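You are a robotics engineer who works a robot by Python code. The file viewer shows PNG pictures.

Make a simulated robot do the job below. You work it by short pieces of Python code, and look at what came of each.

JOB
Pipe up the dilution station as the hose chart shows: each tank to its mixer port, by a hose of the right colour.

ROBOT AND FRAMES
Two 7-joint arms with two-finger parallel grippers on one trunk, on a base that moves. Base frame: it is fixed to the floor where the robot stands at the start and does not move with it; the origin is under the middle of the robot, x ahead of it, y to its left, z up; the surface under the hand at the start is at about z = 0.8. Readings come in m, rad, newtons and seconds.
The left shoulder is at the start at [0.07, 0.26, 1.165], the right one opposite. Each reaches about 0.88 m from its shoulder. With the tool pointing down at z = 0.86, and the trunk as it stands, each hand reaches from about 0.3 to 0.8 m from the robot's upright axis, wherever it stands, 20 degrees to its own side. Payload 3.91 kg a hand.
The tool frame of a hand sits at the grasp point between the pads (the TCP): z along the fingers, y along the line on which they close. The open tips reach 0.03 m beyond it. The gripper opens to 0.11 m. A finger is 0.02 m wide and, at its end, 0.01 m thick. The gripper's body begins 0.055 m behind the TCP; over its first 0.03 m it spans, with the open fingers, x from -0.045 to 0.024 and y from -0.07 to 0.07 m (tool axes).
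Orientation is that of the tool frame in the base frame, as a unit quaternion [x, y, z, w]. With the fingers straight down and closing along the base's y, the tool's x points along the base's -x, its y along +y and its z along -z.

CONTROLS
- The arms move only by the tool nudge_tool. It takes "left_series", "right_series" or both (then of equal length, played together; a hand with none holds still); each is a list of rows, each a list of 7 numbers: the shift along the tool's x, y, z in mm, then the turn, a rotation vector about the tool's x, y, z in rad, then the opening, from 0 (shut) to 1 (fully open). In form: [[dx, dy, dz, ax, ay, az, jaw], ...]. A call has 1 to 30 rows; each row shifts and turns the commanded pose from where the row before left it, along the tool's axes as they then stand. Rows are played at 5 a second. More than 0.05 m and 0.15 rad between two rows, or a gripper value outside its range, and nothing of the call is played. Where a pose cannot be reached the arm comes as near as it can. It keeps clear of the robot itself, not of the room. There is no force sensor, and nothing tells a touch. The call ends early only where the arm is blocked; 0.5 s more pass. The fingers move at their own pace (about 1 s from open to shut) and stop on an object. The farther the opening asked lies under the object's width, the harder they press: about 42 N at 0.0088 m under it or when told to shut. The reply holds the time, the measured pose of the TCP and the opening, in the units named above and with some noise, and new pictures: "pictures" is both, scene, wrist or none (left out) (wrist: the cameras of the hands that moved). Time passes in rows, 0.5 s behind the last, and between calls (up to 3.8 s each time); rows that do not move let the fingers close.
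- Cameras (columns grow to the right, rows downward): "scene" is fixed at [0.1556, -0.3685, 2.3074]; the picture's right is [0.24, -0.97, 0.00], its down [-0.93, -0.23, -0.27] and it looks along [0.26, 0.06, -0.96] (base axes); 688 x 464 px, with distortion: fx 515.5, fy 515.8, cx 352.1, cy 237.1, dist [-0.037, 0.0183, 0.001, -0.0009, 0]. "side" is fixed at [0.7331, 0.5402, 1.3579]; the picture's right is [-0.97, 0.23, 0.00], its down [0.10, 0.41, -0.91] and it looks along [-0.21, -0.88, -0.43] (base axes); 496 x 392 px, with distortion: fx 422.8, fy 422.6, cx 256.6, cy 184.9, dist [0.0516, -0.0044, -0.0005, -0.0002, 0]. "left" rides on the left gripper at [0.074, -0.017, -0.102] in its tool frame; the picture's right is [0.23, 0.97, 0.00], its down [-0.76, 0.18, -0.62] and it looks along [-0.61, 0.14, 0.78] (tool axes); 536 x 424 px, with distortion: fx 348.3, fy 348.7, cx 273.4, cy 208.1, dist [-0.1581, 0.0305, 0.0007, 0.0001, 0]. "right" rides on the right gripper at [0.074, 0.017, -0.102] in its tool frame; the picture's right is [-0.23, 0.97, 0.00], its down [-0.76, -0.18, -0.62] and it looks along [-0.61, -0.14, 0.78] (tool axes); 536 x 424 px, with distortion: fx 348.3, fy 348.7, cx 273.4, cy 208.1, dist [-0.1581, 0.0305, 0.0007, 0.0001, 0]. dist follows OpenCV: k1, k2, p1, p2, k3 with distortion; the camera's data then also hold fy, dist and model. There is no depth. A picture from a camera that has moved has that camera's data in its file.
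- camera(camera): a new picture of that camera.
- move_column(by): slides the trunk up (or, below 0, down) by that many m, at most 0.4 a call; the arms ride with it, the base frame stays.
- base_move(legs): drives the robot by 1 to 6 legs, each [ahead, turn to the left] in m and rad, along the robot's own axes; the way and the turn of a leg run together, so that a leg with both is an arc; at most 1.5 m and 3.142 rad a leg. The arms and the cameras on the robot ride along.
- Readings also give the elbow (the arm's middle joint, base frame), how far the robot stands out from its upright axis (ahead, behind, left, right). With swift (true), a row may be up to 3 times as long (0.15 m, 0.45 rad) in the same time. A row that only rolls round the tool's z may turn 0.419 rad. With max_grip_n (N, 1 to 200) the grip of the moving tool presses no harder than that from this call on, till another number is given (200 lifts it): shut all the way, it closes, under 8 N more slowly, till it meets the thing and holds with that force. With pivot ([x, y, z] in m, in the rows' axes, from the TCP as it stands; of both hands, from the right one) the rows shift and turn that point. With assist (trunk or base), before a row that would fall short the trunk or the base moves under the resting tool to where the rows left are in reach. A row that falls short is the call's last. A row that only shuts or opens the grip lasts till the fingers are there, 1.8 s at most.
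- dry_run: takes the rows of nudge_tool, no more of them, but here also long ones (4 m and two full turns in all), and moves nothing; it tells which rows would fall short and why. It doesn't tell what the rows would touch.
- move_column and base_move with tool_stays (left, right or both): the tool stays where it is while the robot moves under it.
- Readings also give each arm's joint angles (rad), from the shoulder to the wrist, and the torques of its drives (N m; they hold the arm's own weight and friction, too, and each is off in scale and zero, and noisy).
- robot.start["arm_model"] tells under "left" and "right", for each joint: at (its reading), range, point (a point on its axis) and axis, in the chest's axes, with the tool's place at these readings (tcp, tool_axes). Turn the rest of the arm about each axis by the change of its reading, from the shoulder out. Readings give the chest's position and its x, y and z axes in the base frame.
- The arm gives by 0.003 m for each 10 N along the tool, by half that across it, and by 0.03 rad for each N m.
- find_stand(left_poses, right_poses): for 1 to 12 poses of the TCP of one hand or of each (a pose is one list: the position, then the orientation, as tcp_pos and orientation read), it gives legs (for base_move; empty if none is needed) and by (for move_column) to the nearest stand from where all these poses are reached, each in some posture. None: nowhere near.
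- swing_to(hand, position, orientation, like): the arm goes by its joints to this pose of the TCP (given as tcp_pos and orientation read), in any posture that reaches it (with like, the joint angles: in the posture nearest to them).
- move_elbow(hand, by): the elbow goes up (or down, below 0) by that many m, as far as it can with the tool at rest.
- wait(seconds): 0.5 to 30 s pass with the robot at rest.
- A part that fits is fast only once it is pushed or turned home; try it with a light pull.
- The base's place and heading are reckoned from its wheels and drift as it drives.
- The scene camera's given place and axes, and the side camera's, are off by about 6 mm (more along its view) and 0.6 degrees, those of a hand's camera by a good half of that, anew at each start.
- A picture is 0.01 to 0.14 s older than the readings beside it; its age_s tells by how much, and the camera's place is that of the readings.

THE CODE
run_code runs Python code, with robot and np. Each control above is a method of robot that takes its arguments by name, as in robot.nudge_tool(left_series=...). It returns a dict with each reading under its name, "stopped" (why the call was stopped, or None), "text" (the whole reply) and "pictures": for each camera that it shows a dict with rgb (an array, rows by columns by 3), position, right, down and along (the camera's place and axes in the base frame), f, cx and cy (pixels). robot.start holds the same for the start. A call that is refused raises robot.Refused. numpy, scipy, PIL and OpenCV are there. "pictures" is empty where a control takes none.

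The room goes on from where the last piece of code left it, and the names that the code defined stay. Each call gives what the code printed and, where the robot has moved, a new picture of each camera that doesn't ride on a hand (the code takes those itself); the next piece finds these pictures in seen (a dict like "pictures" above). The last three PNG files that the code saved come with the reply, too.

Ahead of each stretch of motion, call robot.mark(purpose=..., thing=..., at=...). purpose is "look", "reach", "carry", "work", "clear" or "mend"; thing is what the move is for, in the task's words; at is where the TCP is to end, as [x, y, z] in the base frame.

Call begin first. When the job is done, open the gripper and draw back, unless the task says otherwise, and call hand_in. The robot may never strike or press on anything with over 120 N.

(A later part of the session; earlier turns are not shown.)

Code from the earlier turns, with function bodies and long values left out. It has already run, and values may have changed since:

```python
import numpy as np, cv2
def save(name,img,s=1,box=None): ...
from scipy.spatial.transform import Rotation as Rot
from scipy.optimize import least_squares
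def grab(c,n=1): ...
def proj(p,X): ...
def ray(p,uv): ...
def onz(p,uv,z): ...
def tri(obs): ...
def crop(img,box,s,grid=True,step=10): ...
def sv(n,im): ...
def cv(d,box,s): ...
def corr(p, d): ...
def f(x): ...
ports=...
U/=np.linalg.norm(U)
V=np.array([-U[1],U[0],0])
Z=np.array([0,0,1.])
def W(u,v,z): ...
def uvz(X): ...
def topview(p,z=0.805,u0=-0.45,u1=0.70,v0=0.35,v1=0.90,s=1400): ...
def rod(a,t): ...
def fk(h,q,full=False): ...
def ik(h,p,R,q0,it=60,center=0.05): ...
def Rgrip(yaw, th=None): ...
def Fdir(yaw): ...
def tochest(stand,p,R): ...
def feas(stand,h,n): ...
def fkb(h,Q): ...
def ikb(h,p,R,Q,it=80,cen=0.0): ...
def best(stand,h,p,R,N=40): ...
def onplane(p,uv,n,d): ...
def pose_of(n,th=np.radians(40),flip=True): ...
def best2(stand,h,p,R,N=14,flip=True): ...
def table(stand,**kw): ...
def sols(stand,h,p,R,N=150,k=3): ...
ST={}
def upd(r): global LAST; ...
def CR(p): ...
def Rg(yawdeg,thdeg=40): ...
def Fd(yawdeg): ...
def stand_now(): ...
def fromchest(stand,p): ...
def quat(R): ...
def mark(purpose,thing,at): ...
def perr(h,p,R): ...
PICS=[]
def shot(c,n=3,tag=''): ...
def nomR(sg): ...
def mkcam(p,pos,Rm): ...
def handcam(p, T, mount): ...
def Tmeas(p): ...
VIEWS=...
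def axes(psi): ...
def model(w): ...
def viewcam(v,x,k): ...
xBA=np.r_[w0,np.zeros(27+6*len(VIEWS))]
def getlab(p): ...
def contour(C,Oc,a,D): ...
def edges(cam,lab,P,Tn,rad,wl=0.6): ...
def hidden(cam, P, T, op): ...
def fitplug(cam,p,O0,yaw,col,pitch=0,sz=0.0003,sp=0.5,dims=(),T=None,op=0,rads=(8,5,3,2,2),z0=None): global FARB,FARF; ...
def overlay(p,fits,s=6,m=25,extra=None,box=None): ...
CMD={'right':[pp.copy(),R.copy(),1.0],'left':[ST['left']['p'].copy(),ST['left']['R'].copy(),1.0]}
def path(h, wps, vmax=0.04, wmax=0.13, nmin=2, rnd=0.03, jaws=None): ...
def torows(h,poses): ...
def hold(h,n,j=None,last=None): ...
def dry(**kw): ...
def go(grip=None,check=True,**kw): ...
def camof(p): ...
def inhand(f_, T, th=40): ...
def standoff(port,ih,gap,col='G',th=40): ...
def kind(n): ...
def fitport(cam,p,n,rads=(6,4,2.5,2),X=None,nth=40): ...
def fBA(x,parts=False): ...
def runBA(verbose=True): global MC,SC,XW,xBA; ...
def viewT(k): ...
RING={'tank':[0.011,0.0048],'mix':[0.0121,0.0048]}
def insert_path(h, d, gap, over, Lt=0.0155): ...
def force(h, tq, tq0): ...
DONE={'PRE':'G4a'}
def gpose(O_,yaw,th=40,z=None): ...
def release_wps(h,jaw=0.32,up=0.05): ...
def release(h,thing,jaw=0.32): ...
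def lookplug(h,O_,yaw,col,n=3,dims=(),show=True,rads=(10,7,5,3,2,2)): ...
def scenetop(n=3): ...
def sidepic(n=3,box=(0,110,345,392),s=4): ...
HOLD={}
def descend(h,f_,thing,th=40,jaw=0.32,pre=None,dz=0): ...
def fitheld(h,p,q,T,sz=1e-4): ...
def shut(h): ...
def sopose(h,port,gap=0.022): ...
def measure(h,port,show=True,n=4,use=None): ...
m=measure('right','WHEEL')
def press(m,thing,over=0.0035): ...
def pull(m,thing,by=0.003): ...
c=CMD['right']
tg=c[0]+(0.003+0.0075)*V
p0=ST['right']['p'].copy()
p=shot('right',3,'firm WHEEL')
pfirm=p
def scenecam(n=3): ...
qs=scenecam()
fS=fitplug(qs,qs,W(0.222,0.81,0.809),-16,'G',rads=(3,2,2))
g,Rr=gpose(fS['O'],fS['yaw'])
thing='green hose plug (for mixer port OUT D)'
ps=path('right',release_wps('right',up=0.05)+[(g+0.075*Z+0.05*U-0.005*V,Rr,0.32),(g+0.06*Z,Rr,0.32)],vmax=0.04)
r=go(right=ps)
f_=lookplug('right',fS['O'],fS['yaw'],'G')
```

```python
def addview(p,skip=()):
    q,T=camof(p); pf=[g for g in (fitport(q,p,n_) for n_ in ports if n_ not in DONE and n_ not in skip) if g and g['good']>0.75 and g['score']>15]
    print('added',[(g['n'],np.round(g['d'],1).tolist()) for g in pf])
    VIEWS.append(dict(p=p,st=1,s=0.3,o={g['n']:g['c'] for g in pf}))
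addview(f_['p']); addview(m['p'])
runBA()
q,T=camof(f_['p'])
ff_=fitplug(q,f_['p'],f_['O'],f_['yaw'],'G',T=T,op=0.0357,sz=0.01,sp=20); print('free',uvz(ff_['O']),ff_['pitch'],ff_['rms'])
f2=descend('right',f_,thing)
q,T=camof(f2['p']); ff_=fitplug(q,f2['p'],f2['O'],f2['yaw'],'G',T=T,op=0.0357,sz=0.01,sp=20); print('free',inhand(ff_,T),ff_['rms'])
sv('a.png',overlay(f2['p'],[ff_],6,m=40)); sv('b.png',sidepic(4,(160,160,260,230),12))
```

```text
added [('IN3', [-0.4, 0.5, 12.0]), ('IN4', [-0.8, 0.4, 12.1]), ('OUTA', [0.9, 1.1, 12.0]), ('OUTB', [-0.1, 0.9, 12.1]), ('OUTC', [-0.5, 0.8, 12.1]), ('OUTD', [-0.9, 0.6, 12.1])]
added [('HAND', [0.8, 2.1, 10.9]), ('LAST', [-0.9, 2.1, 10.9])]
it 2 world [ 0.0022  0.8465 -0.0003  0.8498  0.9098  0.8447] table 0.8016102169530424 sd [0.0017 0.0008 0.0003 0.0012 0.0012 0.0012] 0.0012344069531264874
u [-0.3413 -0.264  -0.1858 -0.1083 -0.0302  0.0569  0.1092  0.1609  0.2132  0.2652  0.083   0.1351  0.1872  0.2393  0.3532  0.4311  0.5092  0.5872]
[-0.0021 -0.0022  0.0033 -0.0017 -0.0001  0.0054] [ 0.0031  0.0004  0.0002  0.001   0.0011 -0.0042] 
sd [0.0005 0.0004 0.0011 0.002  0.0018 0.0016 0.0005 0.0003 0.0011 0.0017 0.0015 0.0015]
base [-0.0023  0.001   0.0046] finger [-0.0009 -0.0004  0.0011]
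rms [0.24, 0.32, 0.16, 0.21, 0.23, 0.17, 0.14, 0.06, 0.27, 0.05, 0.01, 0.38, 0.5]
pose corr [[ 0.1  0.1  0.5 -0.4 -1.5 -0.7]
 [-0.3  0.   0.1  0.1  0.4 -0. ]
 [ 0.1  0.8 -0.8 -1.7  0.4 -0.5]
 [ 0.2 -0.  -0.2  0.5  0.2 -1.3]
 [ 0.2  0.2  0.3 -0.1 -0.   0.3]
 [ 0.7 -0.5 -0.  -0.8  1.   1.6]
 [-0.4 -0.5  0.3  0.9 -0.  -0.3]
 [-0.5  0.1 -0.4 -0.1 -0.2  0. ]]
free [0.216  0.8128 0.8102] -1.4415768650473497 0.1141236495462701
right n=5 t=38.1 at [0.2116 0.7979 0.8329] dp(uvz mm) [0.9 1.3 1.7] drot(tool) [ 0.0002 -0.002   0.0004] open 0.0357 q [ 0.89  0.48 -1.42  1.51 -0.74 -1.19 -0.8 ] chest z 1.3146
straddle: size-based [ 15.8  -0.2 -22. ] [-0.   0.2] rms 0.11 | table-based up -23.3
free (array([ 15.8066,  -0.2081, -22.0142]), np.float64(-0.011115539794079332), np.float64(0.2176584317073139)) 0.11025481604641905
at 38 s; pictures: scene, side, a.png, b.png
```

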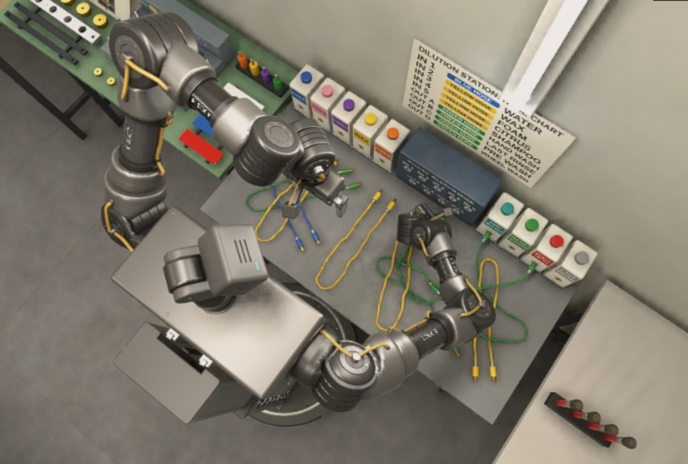

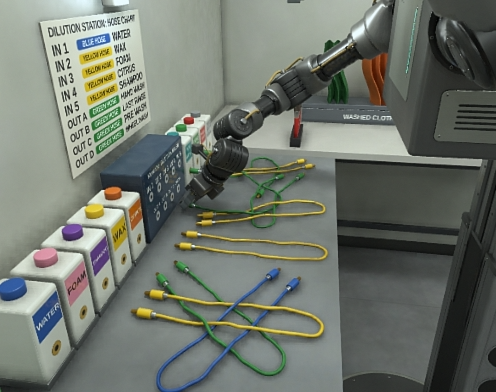

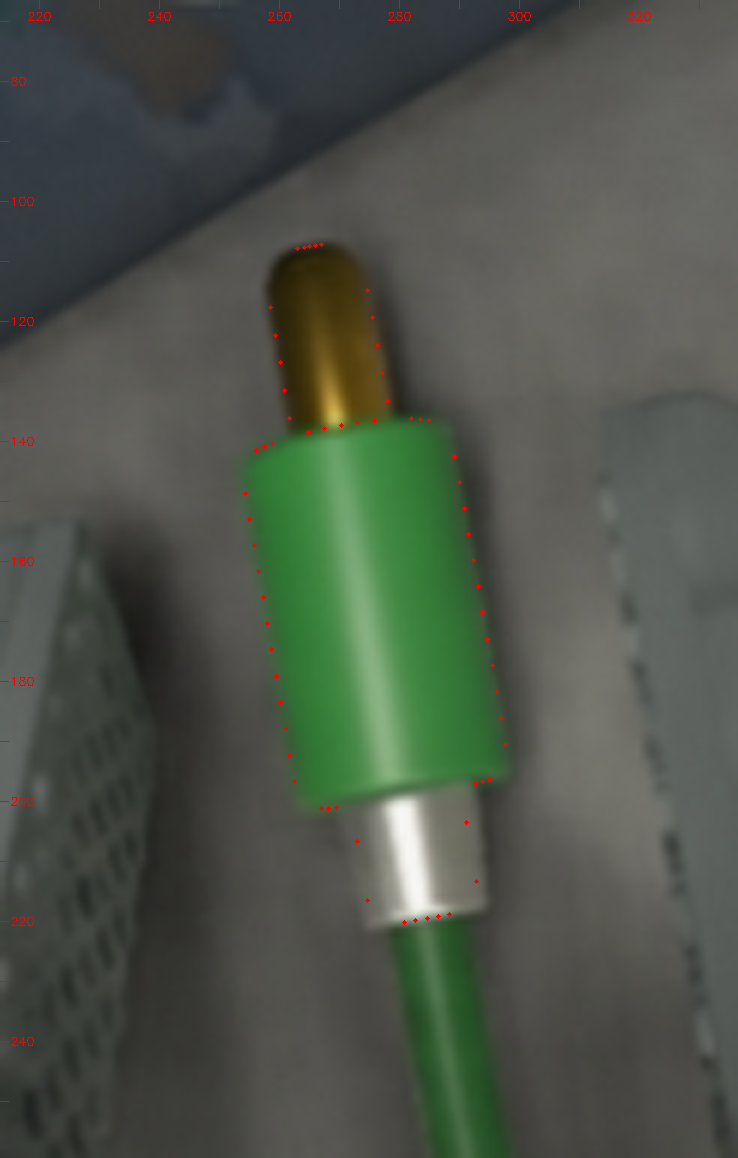

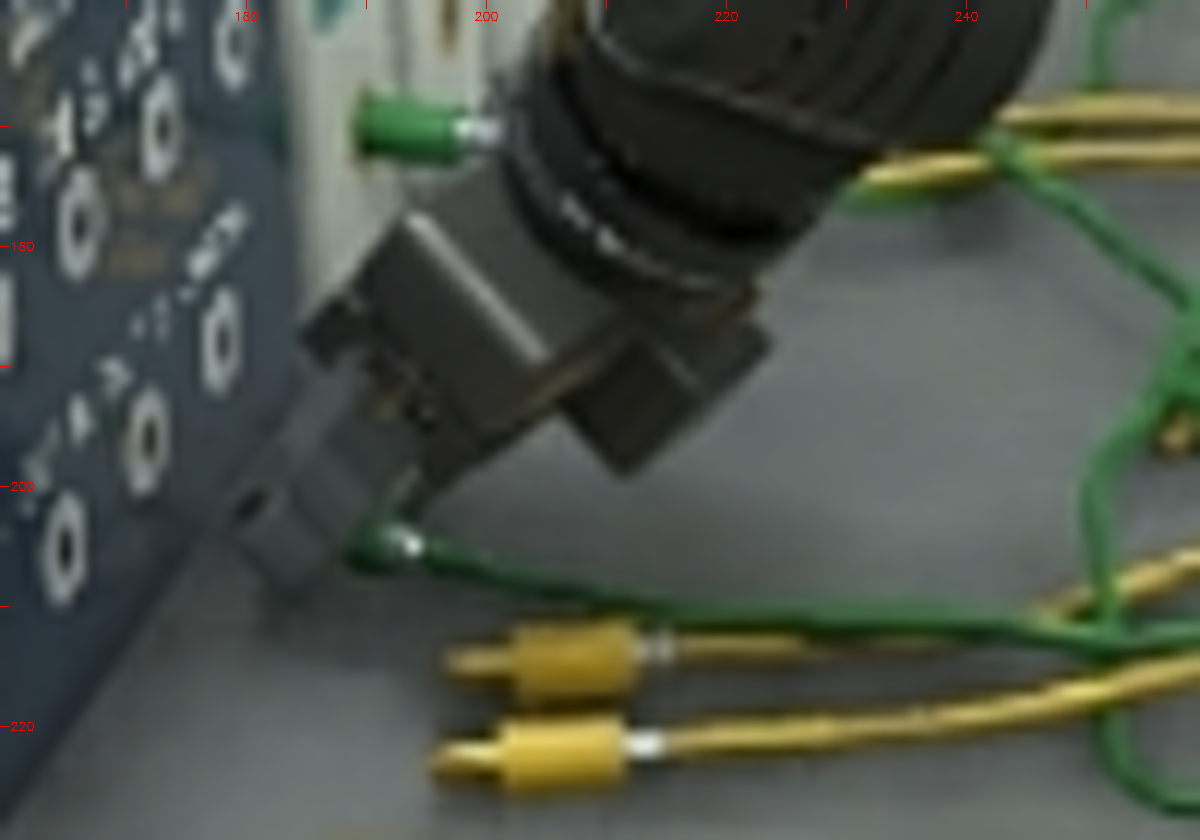

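```python
f3=shut('right')
tg,Rr=sopose('right','OUTD',0.014); c=CMD['right']
mark('carry','green hose plug to mixer port OUT D',tg)
ps=path('right',[(c[0]+0.015*Z-0.004*V,c[1],0),(tg,Rr,0)],vmax=0.015,wmax=0.09,rnd=0.012)
go(right=ps)
m=measure('right','OUTD')
```

```text
right n=1 t=38.9 at [0.2119 0.7976 0.8328] dp(uvz mm) [1.2 1.  1.6] drot(tool) [ 0.0002 -0.002   0.0004] open 0.0145 q [ 0.89  0.48 -1.42  1.51 -0.74 -1.19 -0.8 ] chest z 1.3146
held [ 16.3  -0.  -21.5] [-0.1  0. ] rms 0.16
right n=7 t=40.8 at [0.2369 0.7899 0.8672] dp(uvz mm) [-0.5  1.3  0.1] drot(tool) [-0.0014  0.0013 -0.0024] open 0.0144 q [ 1.01  0.69 -1.6   1.72 -0.52 -0.96 -1.11] chest z 1.3146
pose corr [0.1 0.1 0.4] [ 1.3 -0.3  0.5] [('IN4', [-0.02, -0.03, 12.15], np.float64(0.75)), ('OUTB', [0.13, 0.0, 12.16], np.float64(1.0)), ('OUTC', [0.0, 0.03, 12.23], np.float64(1.0)), ('OUTD', [-0.02, 0.01, 12.16], np.float64(1.0))]
held [ 16.5   0.  -22.4] [-0.1  0.2] rms 0.15 size-based up -21.9 yaw -0.0
OFFSET du -0.5 dz 0.3 gap 12.3 T-cmd [ 0.5  1.4 -0.5]
at 41 s; pictures: scene, side, a.png
```

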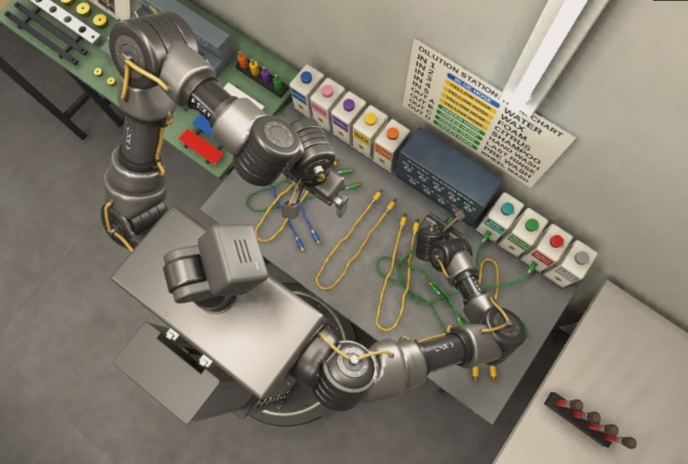

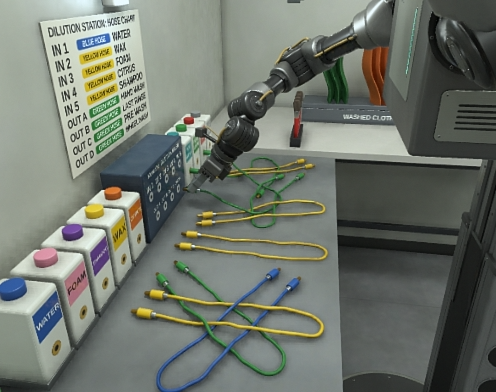

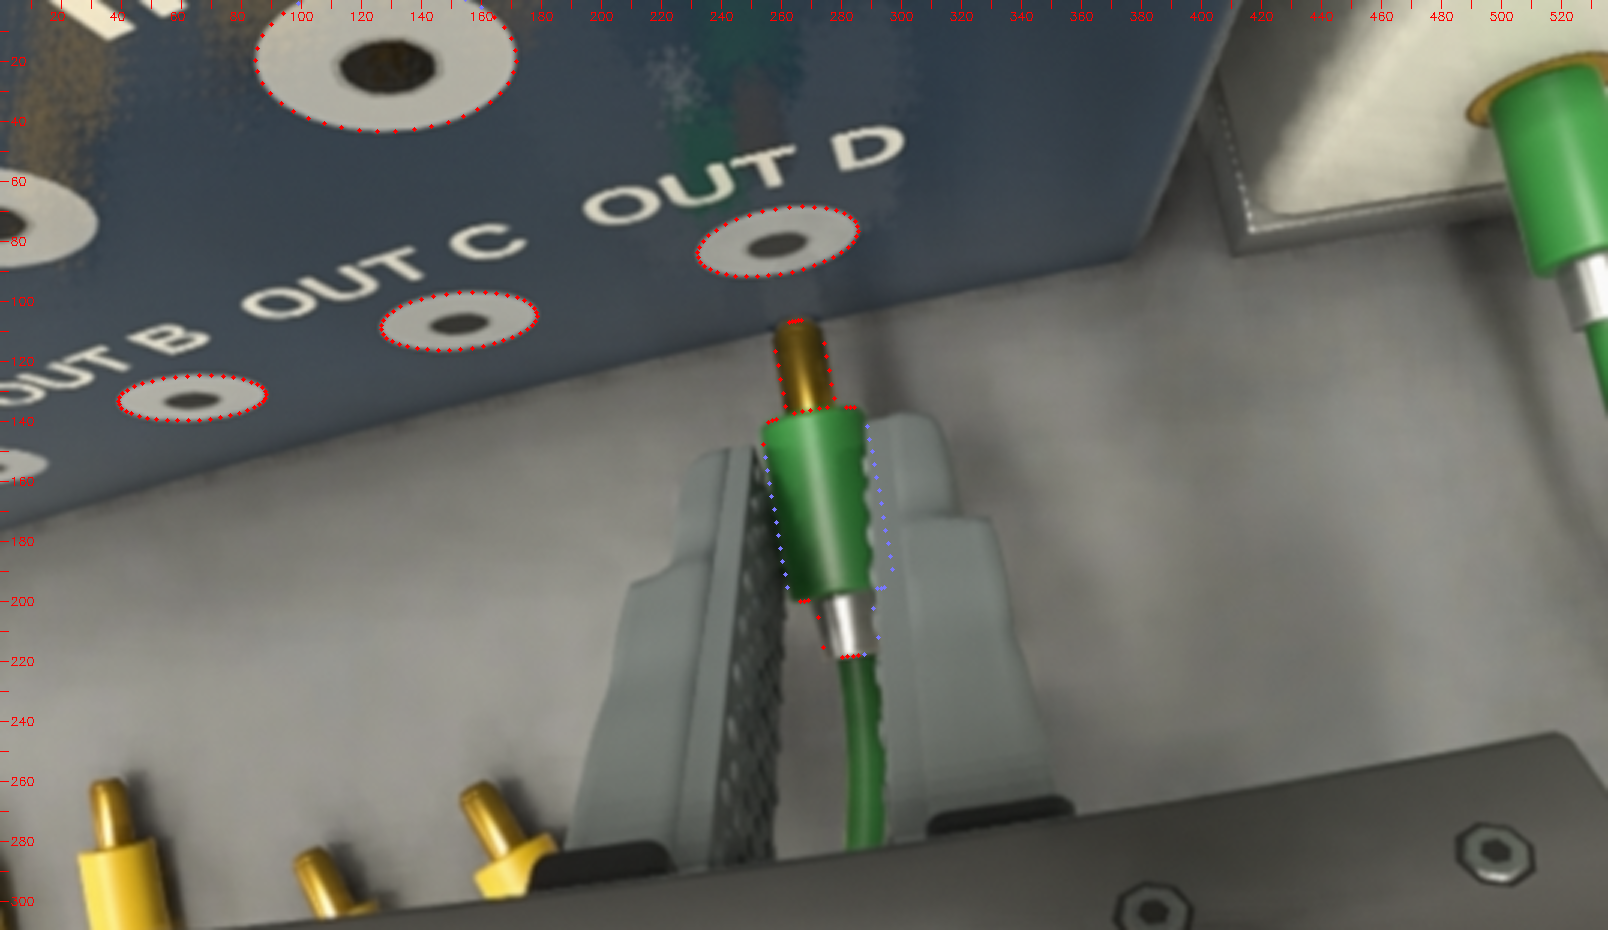

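```python
def insert_path(h,d,gap,over,Lt=0.0155):
    c=CMD[h]; Vv=axes(xBA[0])[1]
    ss=[0.35*gap,0.8*gap,gap+0.002,gap+0.008,gap+0.014,gap+Lt+0.6*over,gap+Lt+over]
    fr=[0.8,1,1,1,1,1,1]
    return [(c[0]+d*f__+Vv*s_,c[1],c[2]) for s_,f__ in zip(ss,fr)]
def pull(m,thing,by=0.003):
    h=m['h']; c=CMD[h]; back=m['over']+by; tg=c[0]-back*V; mark('work','light pull on '+thing,tg); p0=ST[h]['p'].copy()
    r=go(**{h:[(c[0]-0.65*back*V,c[1],0),(tg,c[1],0)]}); print('force change',force(h,r[h+'_joint torques'],m['tq1']),'tcp moved',np.round(uvz(ST[h]['p']-p0)*1e3,1))
    m['ppull']=shot(h,3,'pull '+m['port'])
    return crop(m['ppull']['rgb'],(215,95,335,235),6)
def seat(m,thing,over=0.007):
    a=press(m,thing,over)
    if m['short']>over+0.003: sv('a.png',a); print('NOT IN'); return False
    b=pull(m,thing); sv('a.png',np.hstack([a,b])); return True
addview(m['p'])
seat(m,'the green hose plug in mixer port OUT D')
qs=scenecam(); sv('b.png',topview(qs,z=0.808)); sv('c.png',sidepic(4,(150,130,345,280),7))
```

```text
added [('OUTB', [-0.1, -0.7, 12.2]), ('OUTC', [-0.2, -0.7, 12.2]), ('OUTD', [-0.1, -0.7, 12.2])]
right n=7 t=42.8 at [0.2381 0.8075 0.8673] dp(uvz mm) [  1.3 -15.9  -0.1] drot(tool) [ 0.0023 -0.0316 -0.0123] open 0.0146 q [ 1.05  0.65 -1.59  1.62 -0.6  -0.87 -1.08] chest z 1.3144
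push force [ 0.6 30.  -1.5]
short of the aim by 15.9 mm
NOT IN
at 43 s; pictures: scene, side, a.png, b.png, c.png
```

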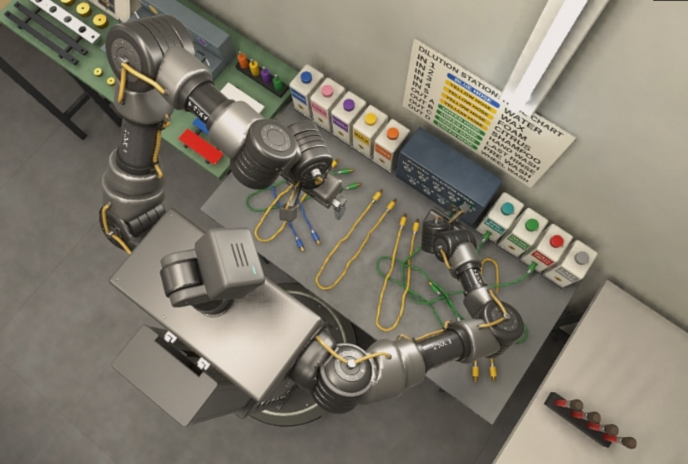

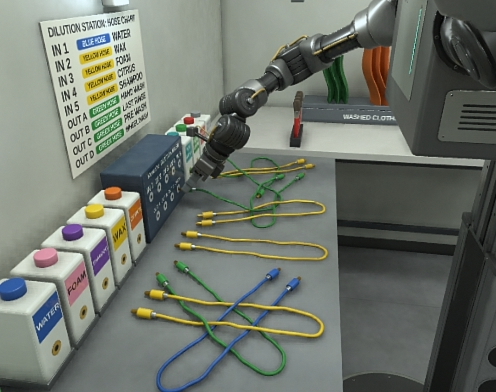

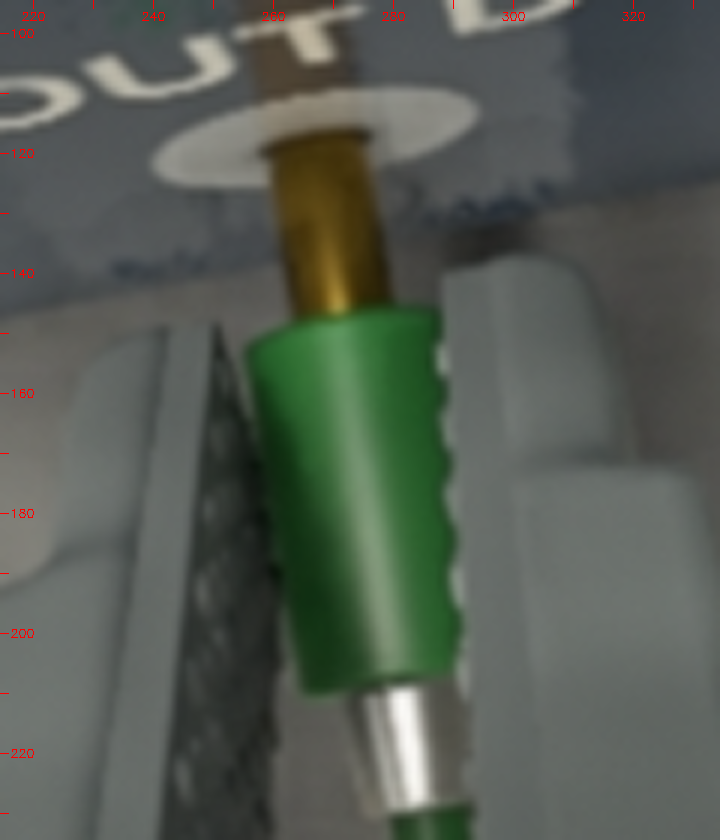

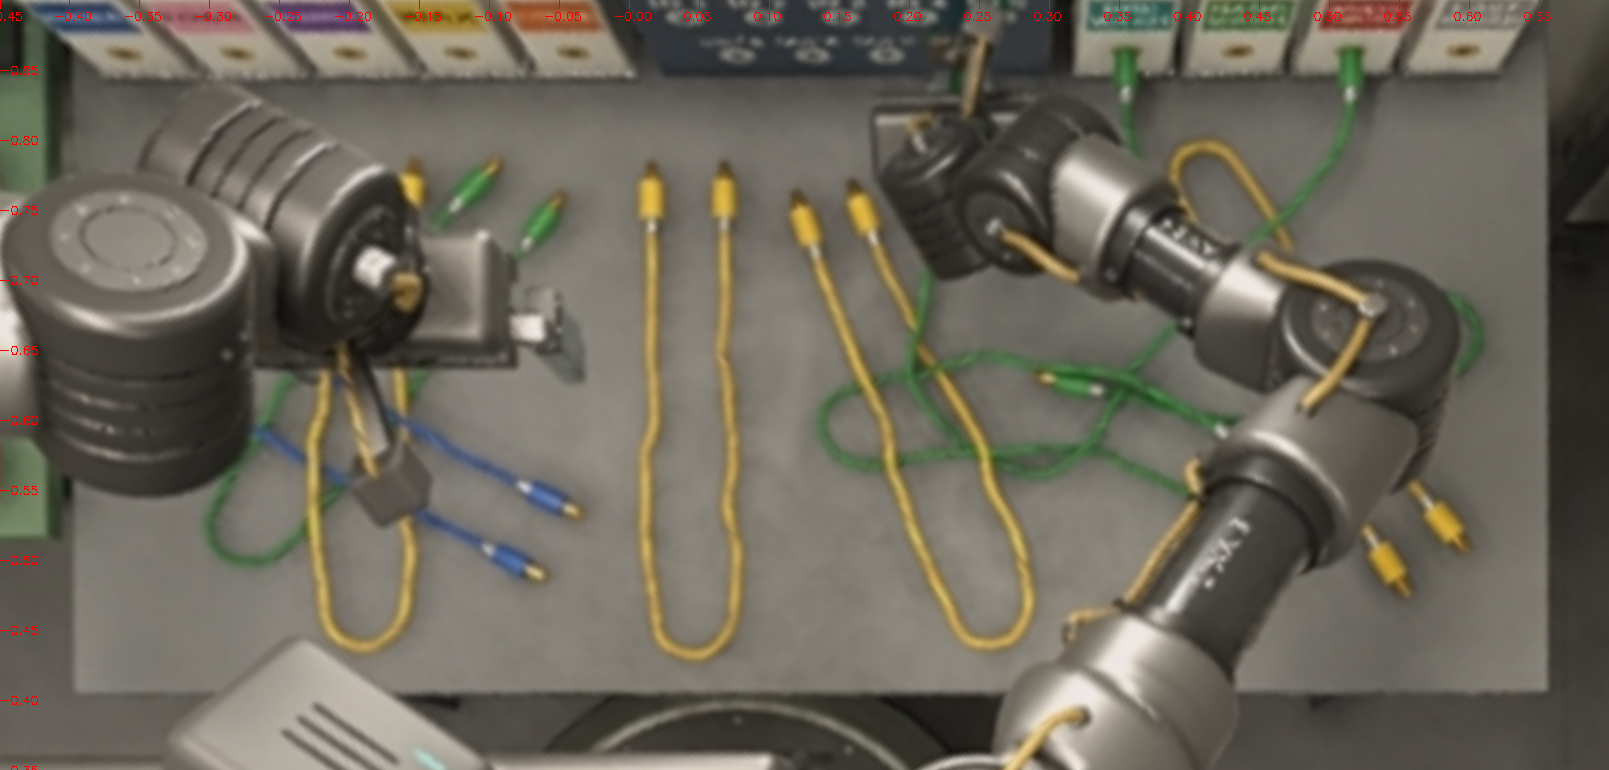

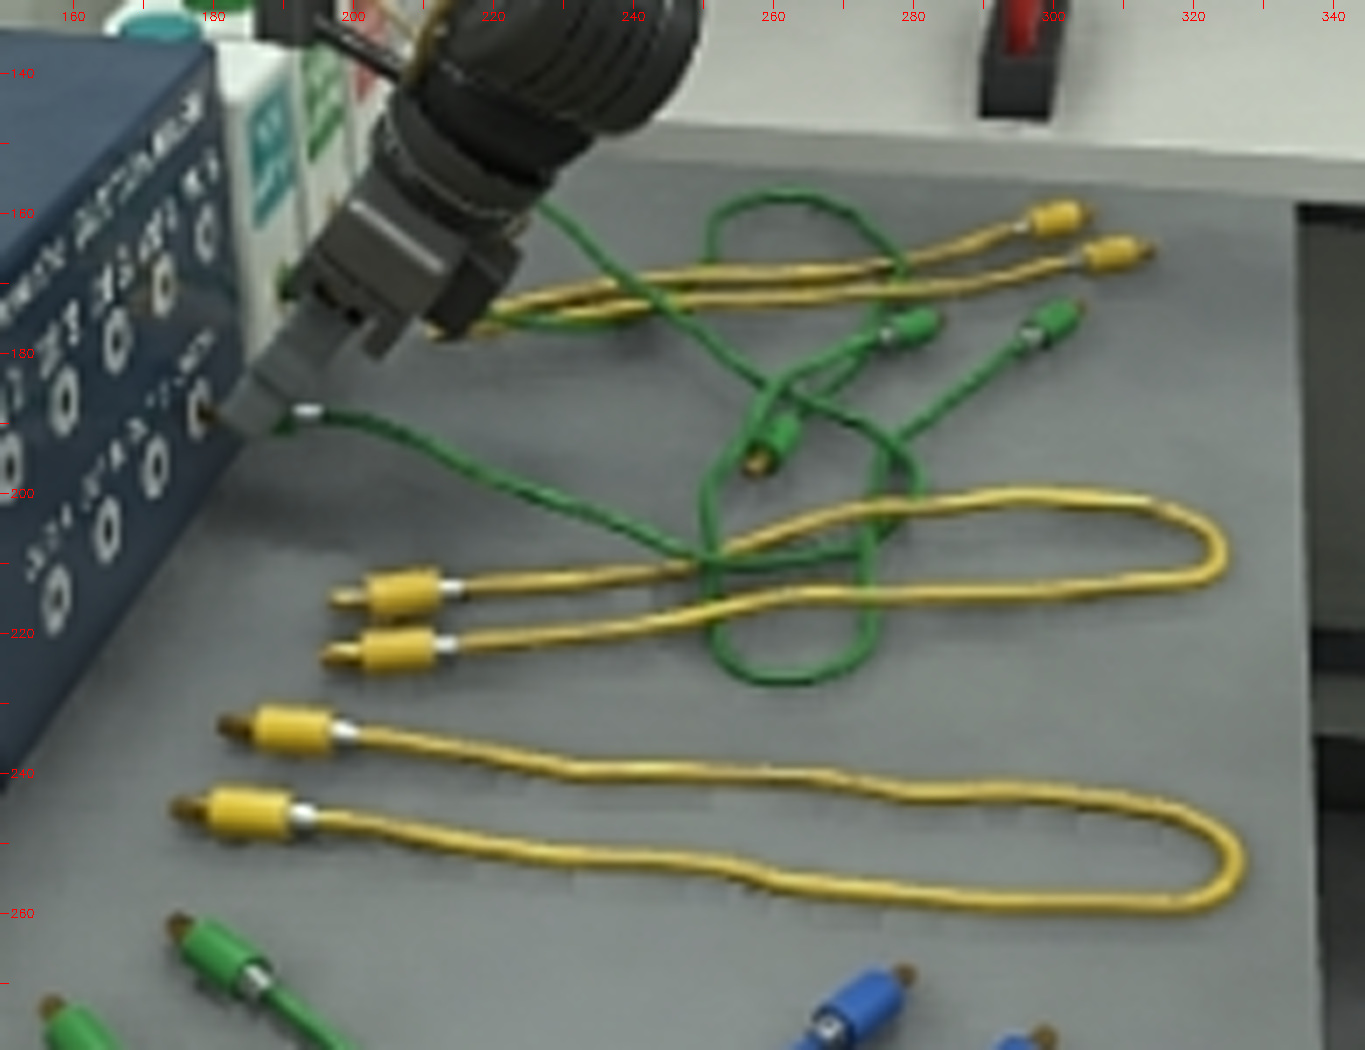

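```python
p=m['pin']; q,T=camof(p)
def pnp(p,h,extra=()):
    q,T0=camof(p)
    for it in range(2):
        pf=[g for g in (fitport(q,p,n_) for n_ in ports if n_ not in DONE) if g and ((g['good']>0.55 and g['score']>15) or g['n'] in extra)]
        def cam_(x):
            T=(T0[0]+x[:3]*1e-3,T0[1]@Rot.from_rotvec(x[3:]*1e-3).as_matrix()); return handcam(p,T,MC[h]),T
        def ff(x):
            q,_=cam_(x)
            return np.concatenate([g['w']*((proj(q,XW[g['n']]+RING[kind(g['n'])][0]*g['dirs'])-g['e'])*g['nn']).sum(1)/0.9 for g in pf]+[x/np.array([1.5,1.5,1,2,2,2])])
        s=least_squares(ff,np.zeros(6),loss='soft_l1'); q,T=cam_(s.x)
    return q,T,pf,s.x
q,T,pf,x_=pnp(p,'right'); print(x_,[(g['n'],np.round(g['d'],2)) for g in pf])
G=T[1]@Rg(0).T
ff_=fitplug(q,p,T[0]+G@(0.012*V-0.022*Z),0,'G',T=T,op=p['open'],sz=0.01,sp=20,rads=(6,4,2.5,2,2))
print(inhand(ff_,T),ff_['rms'],'world pitch',ff_['pitch'],'tip',uvz(ff_['tip']),'port',uvz(XW['OUTD']))
sv('a.png',overlay(p,pf+[ff_],3,box=(0,0,536,310)))
sv('b.png',crop(p['rgb'],(235,100,305,160),16))
pS=shot('side',8); sv('c.png',overlay(pS,[dict(px=proj(SC['side'],[ff_['tip'],ff_['O']+ff_['a']*0.0127,ff_['O']-ff_['a']*0.022,XW['OUTD'],XW['OUTC']]),e=np.zeros((5,2)),w=np.ones(5))],s=24,m=10))
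```

```text
[ 0.9681  0.5497  0.142   0.689   0.0883 -0.2913] [('IN4', array([-0.03, -0.03, 12.14])), ('IN5', array([ 0.02,  0.  , 12.1 ])), ('OUTB', array([ 0.16,  0.02, 12.09])), ('OUTC', array([-0.02,  0.02, 12.17])), ('OUTD', array([-0.07,  0.03, 12.04]))]
(array([ 11.8109,  -0.5705, -22.0454]), np.float64(1.0837390933009945), np.float64(-0.5237250457239256)) 0.0789028359562983 world pitch -2.3205815560582286 tip [0.237  0.8479 0.8437] port [0.2374 0.847  0.8447]
at 43 s; pictures: a.png, b.png, c.png
```

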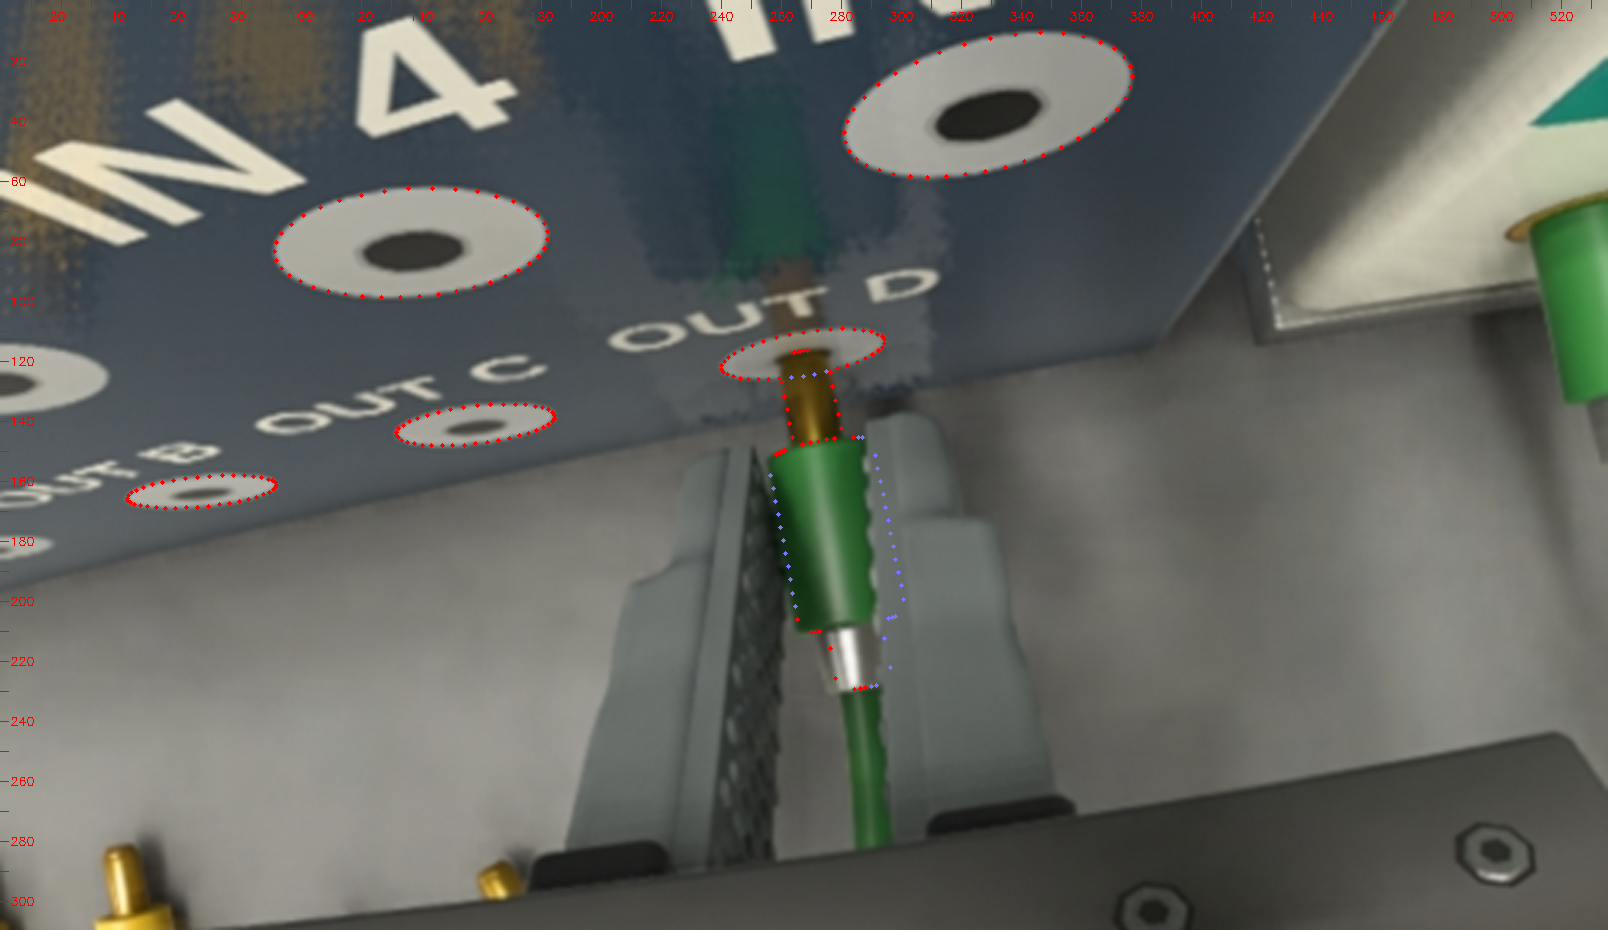

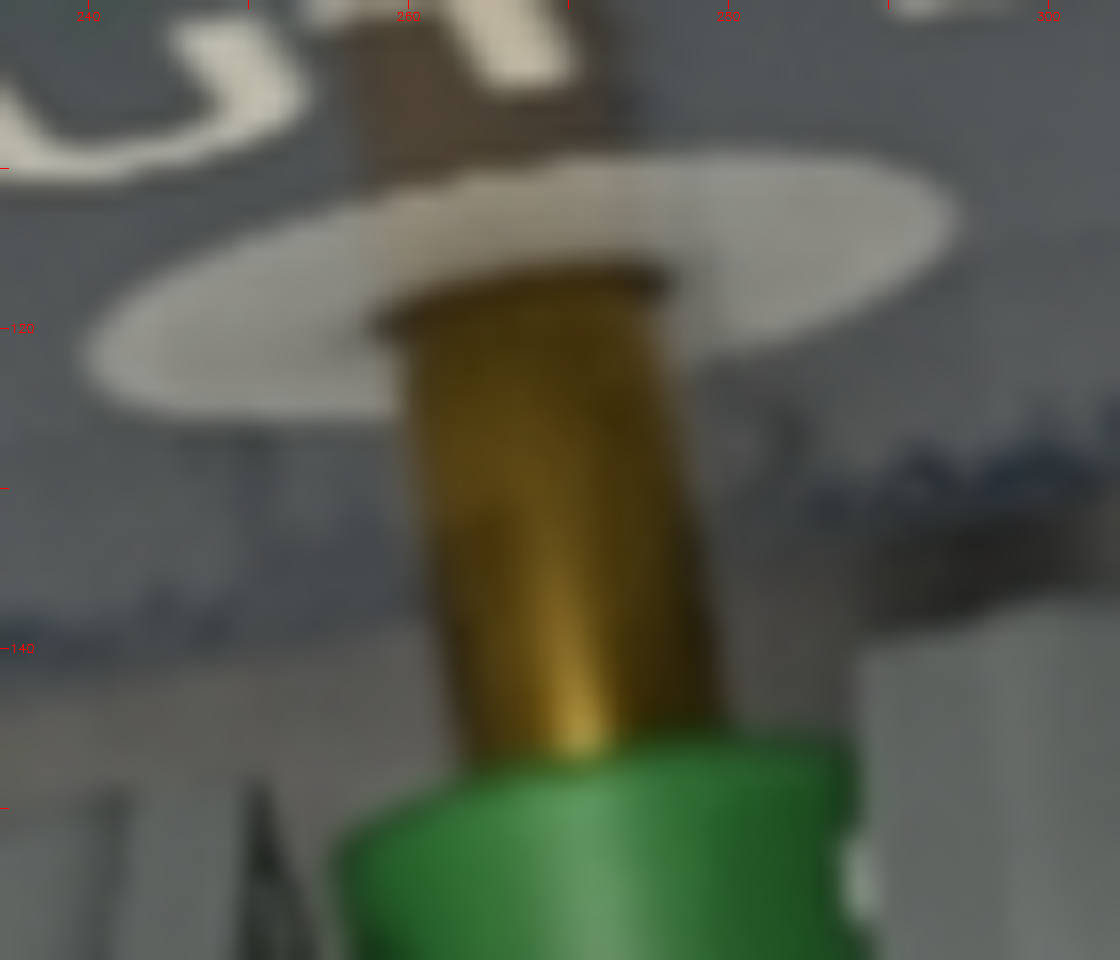

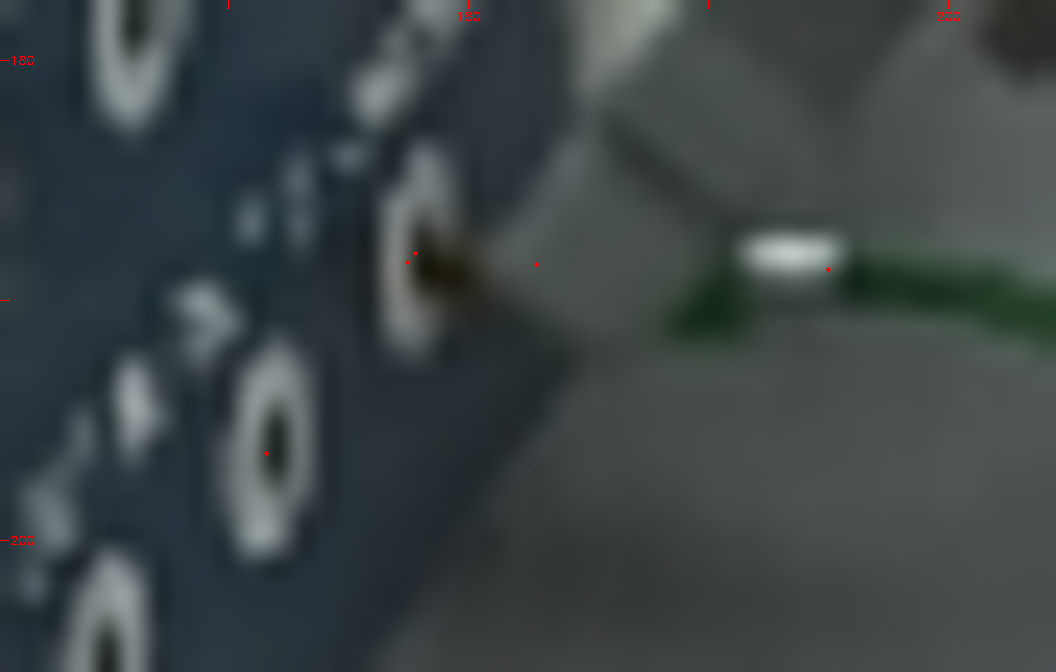

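```python
c=CMD['right']; tg=c[0]-0.022*V+0.0012*Z
mark('mend','green hose plug caught on the lip of OUT D',tg)
go(right=[(c[0]-0.008*V,c[1],0),(c[0]-0.017*V,c[1],0),(tg,c[1],0)])
HOLD['right']['ih'][0]=0.0118; HOLD['right']['up']=-0.022
m=measure('right','OUTD')
ff_=fitplug(m['q'],m['p'],m['fa']['O'],0,'G',T=m['T'],op=m['p']['open'],sz=0.01,sp=20,rads=(3,2.5,2,2)); print('free',inhand(ff_,m['T']),ff_['rms'],uvz(ff_['tip']),uvz(XW['OUTD']))
pS=shot('side',8); sv('c.png',overlay(pS,[dict(px=proj(SC['side'],[ff_['tip'],ff_['O']+ff_['a']*0.0127,ff_['O']-ff_['a']*0.022,XW['OUTD'],XW['OUTC']]),e=np.zeros((5,2)),w=np.ones(5))],s=24,m=10))
```

```text
right n=3 t=43.9 at [0.238  0.802  0.8686] dp(uvz mm) [ 1.1  0.5 -0. ] drot(tool) [-0.002   0.0012 -0.0006] open 0.0145 q [ 1.03  0.68 -1.61  1.68 -0.53 -0.92 -1.1 ] chest z 1.3153
pose corr [ 0.1 -0.3 -0.3] [ 1.1 -0.5 -0.2] [('IN4', [-0.03, -0.02, 12.15], np.float64(1.0)), ('IN5', [0.01, -0.04, 12.08], np.float64(0.62)), ('OUTB', [0.15, -0.0, 12.15], np.float64(1.0)), ('OUTC', [-0.0, 0.02, 12.2], np.float64(1.0)), ('OUTD', [-0.05, 0.04, 12.13], np.float64(1.0))]
held [ 11.7  -0.6 -22. ] [ 1.2 -1.7] rms 0.17 size-based up -22.6 yaw 1.2
OFFSET du -0.7 dz 0.3 gap 5.1 T-cmd [ 1.2  0.6 -1.4]
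free (array([ 11.803 ,  -0.5113, -22.4677]), np.float64(1.1497603661543896), np.float64(-1.6150970651026397)) 0.1432620979076422 [0.238 0.842 0.844] [0.2374 0.847  0.8447]
at 44 s; pictures: scene, side, a.png, c.png
```

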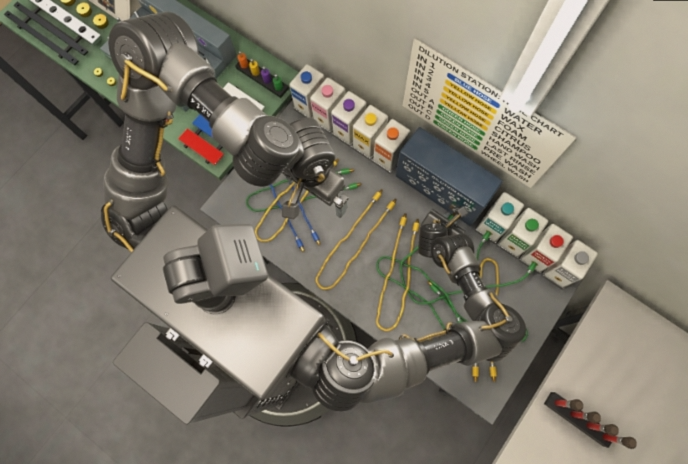

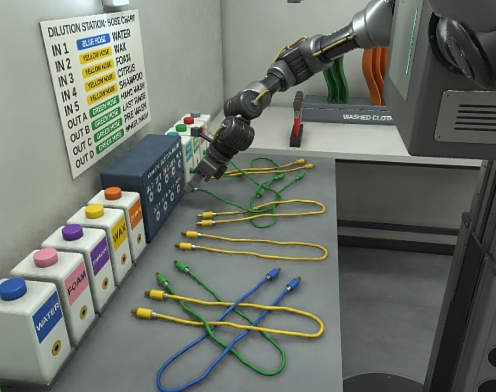

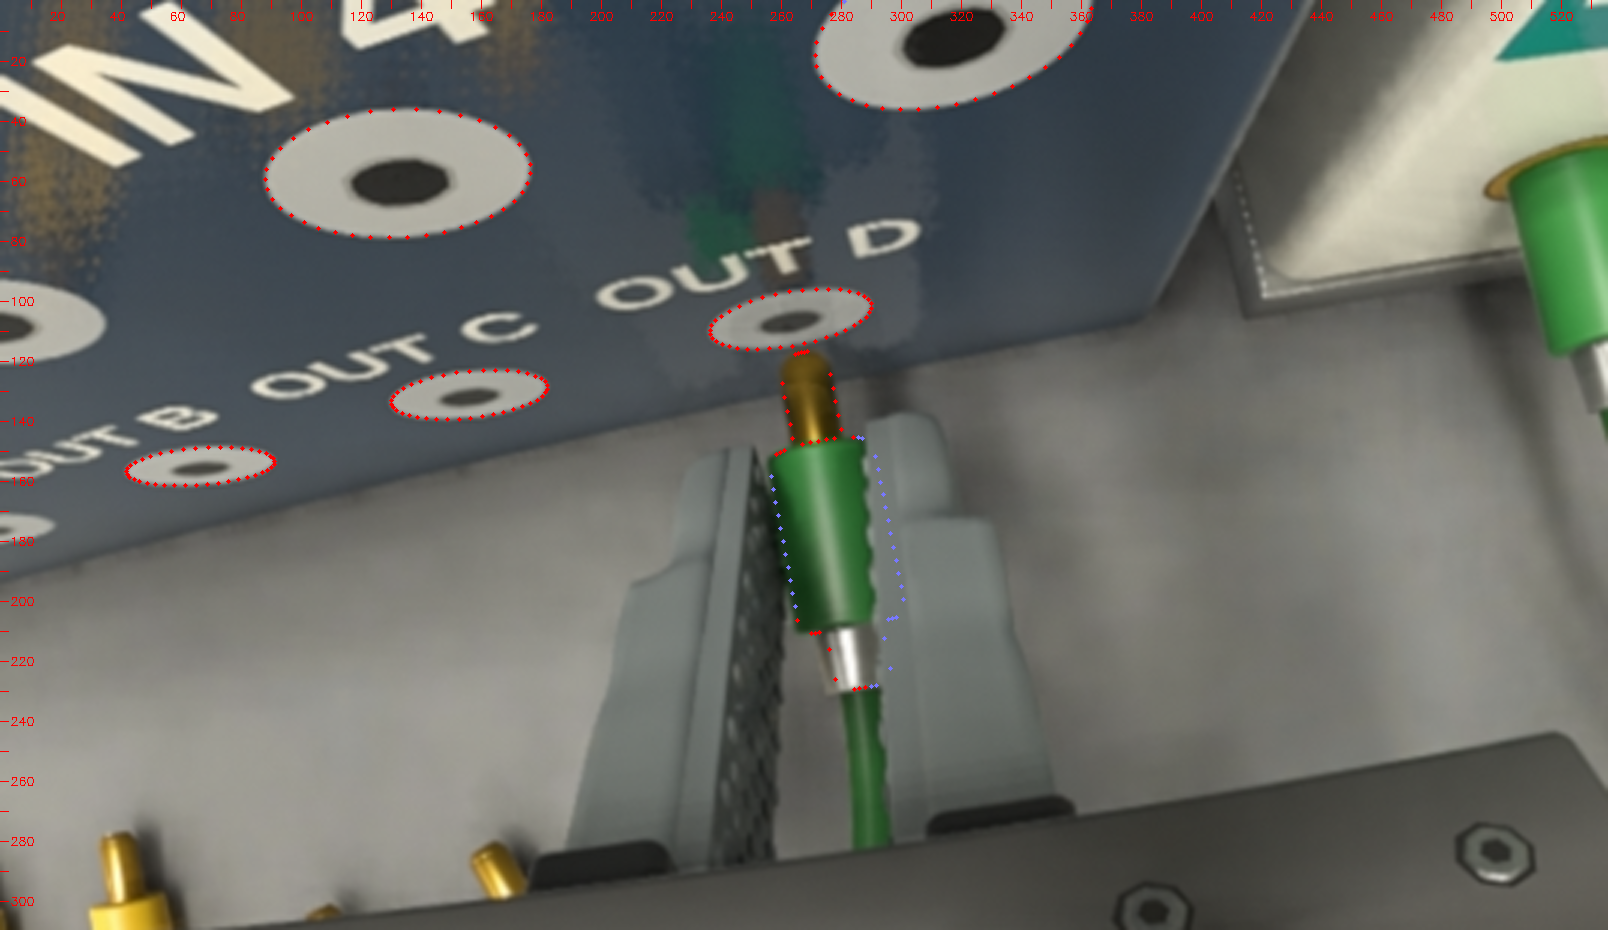

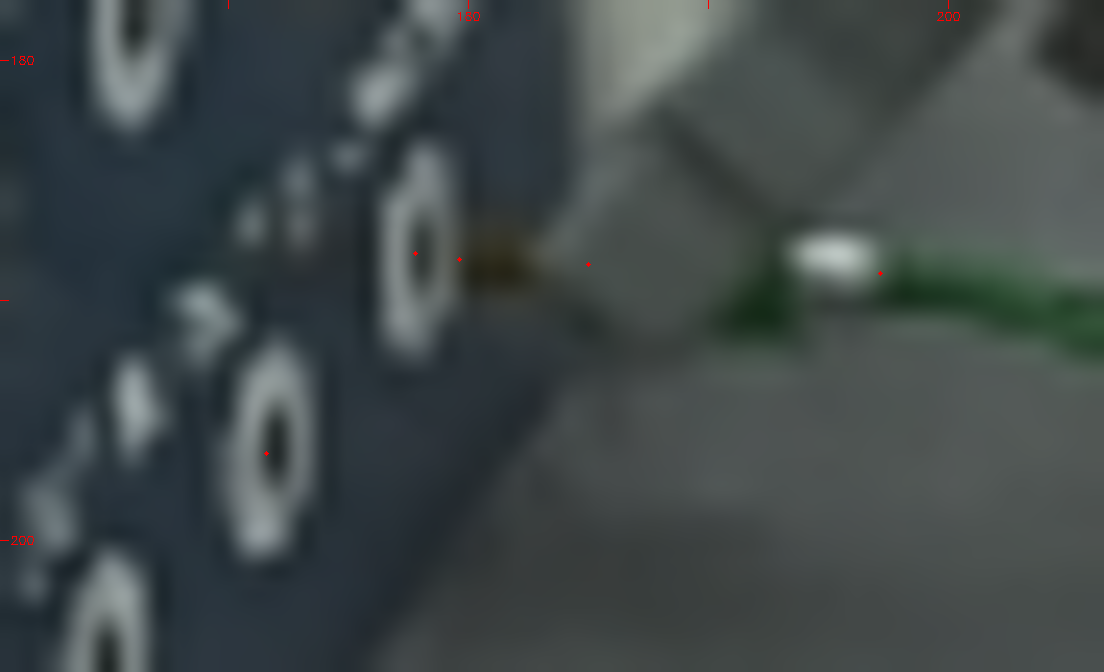

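```python
def feed(m,thing,depth=0.006,dz=0.0,purpose='work'):
    h=m['h']; c=CMD[h]; Vv=axes(xBA[0])[1]; gap=m['gap']; d=m['d']+dz*Z; m['tq0']=np.array(LAST[h+'_joint torques'])
    ss=([0.45*gap] if gap>0.008 else [])+[gap-0.003,gap-0.0005,gap+0.002,gap+depth]
    ps=[(c[0]+d+Vv*s_,c[1],c[2]) for s_ in ss]; mark(purpose,'feed '+thing,ps[-1][0])
    r=go(**{h:ps}); print('force',force(h,r[h+'_joint torques'],m['tq0']))
    p=shot(h,3,'feed '+m['port']); m['pfeed']=p
    q,T,pf,x_=pnp(p,h,extra=(m['port'],)); fa=m['fa']; G=T[1]@m['T'][1].T; tip=T[0]+G@(fa['tip']-m['T'][0])
    m['depth']=(tip-XW[m['port']])@Vv; print('tip-port (u,v,z mm), if the plug has not slipped',np.round(uvz(tip-XW[m['port']])*1e3,1),[g['n'] for g in pf])
    return crop(p['rgb'],(215,85,335,235),6)
thing='the green hose plug into mixer port OUT D'
sv('a.png',feed(m,thing,dz=0.0005))
```

```text
right n=4 t=45.1 at [0.2374 0.8115 0.8708] dp(uvz mm) [ 1.2 -1.1  1.3] drot(tool) [-0.0042 -0.0003 -0.0014] open 0.0145 q [ 1.04  0.66 -1.6   1.64 -0.55 -0.9  -1.1 ] chest z 1.3145
force [-0.6  0.9  1.8]
tip-port (u,v,z mm), if the plug has not slipped [-0.2  4.3  1.2] ['IN4', 'IN5', 'OUTB', 'OUTC', 'OUTD']
at 45 s; pictures: scene, side, a.png
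```

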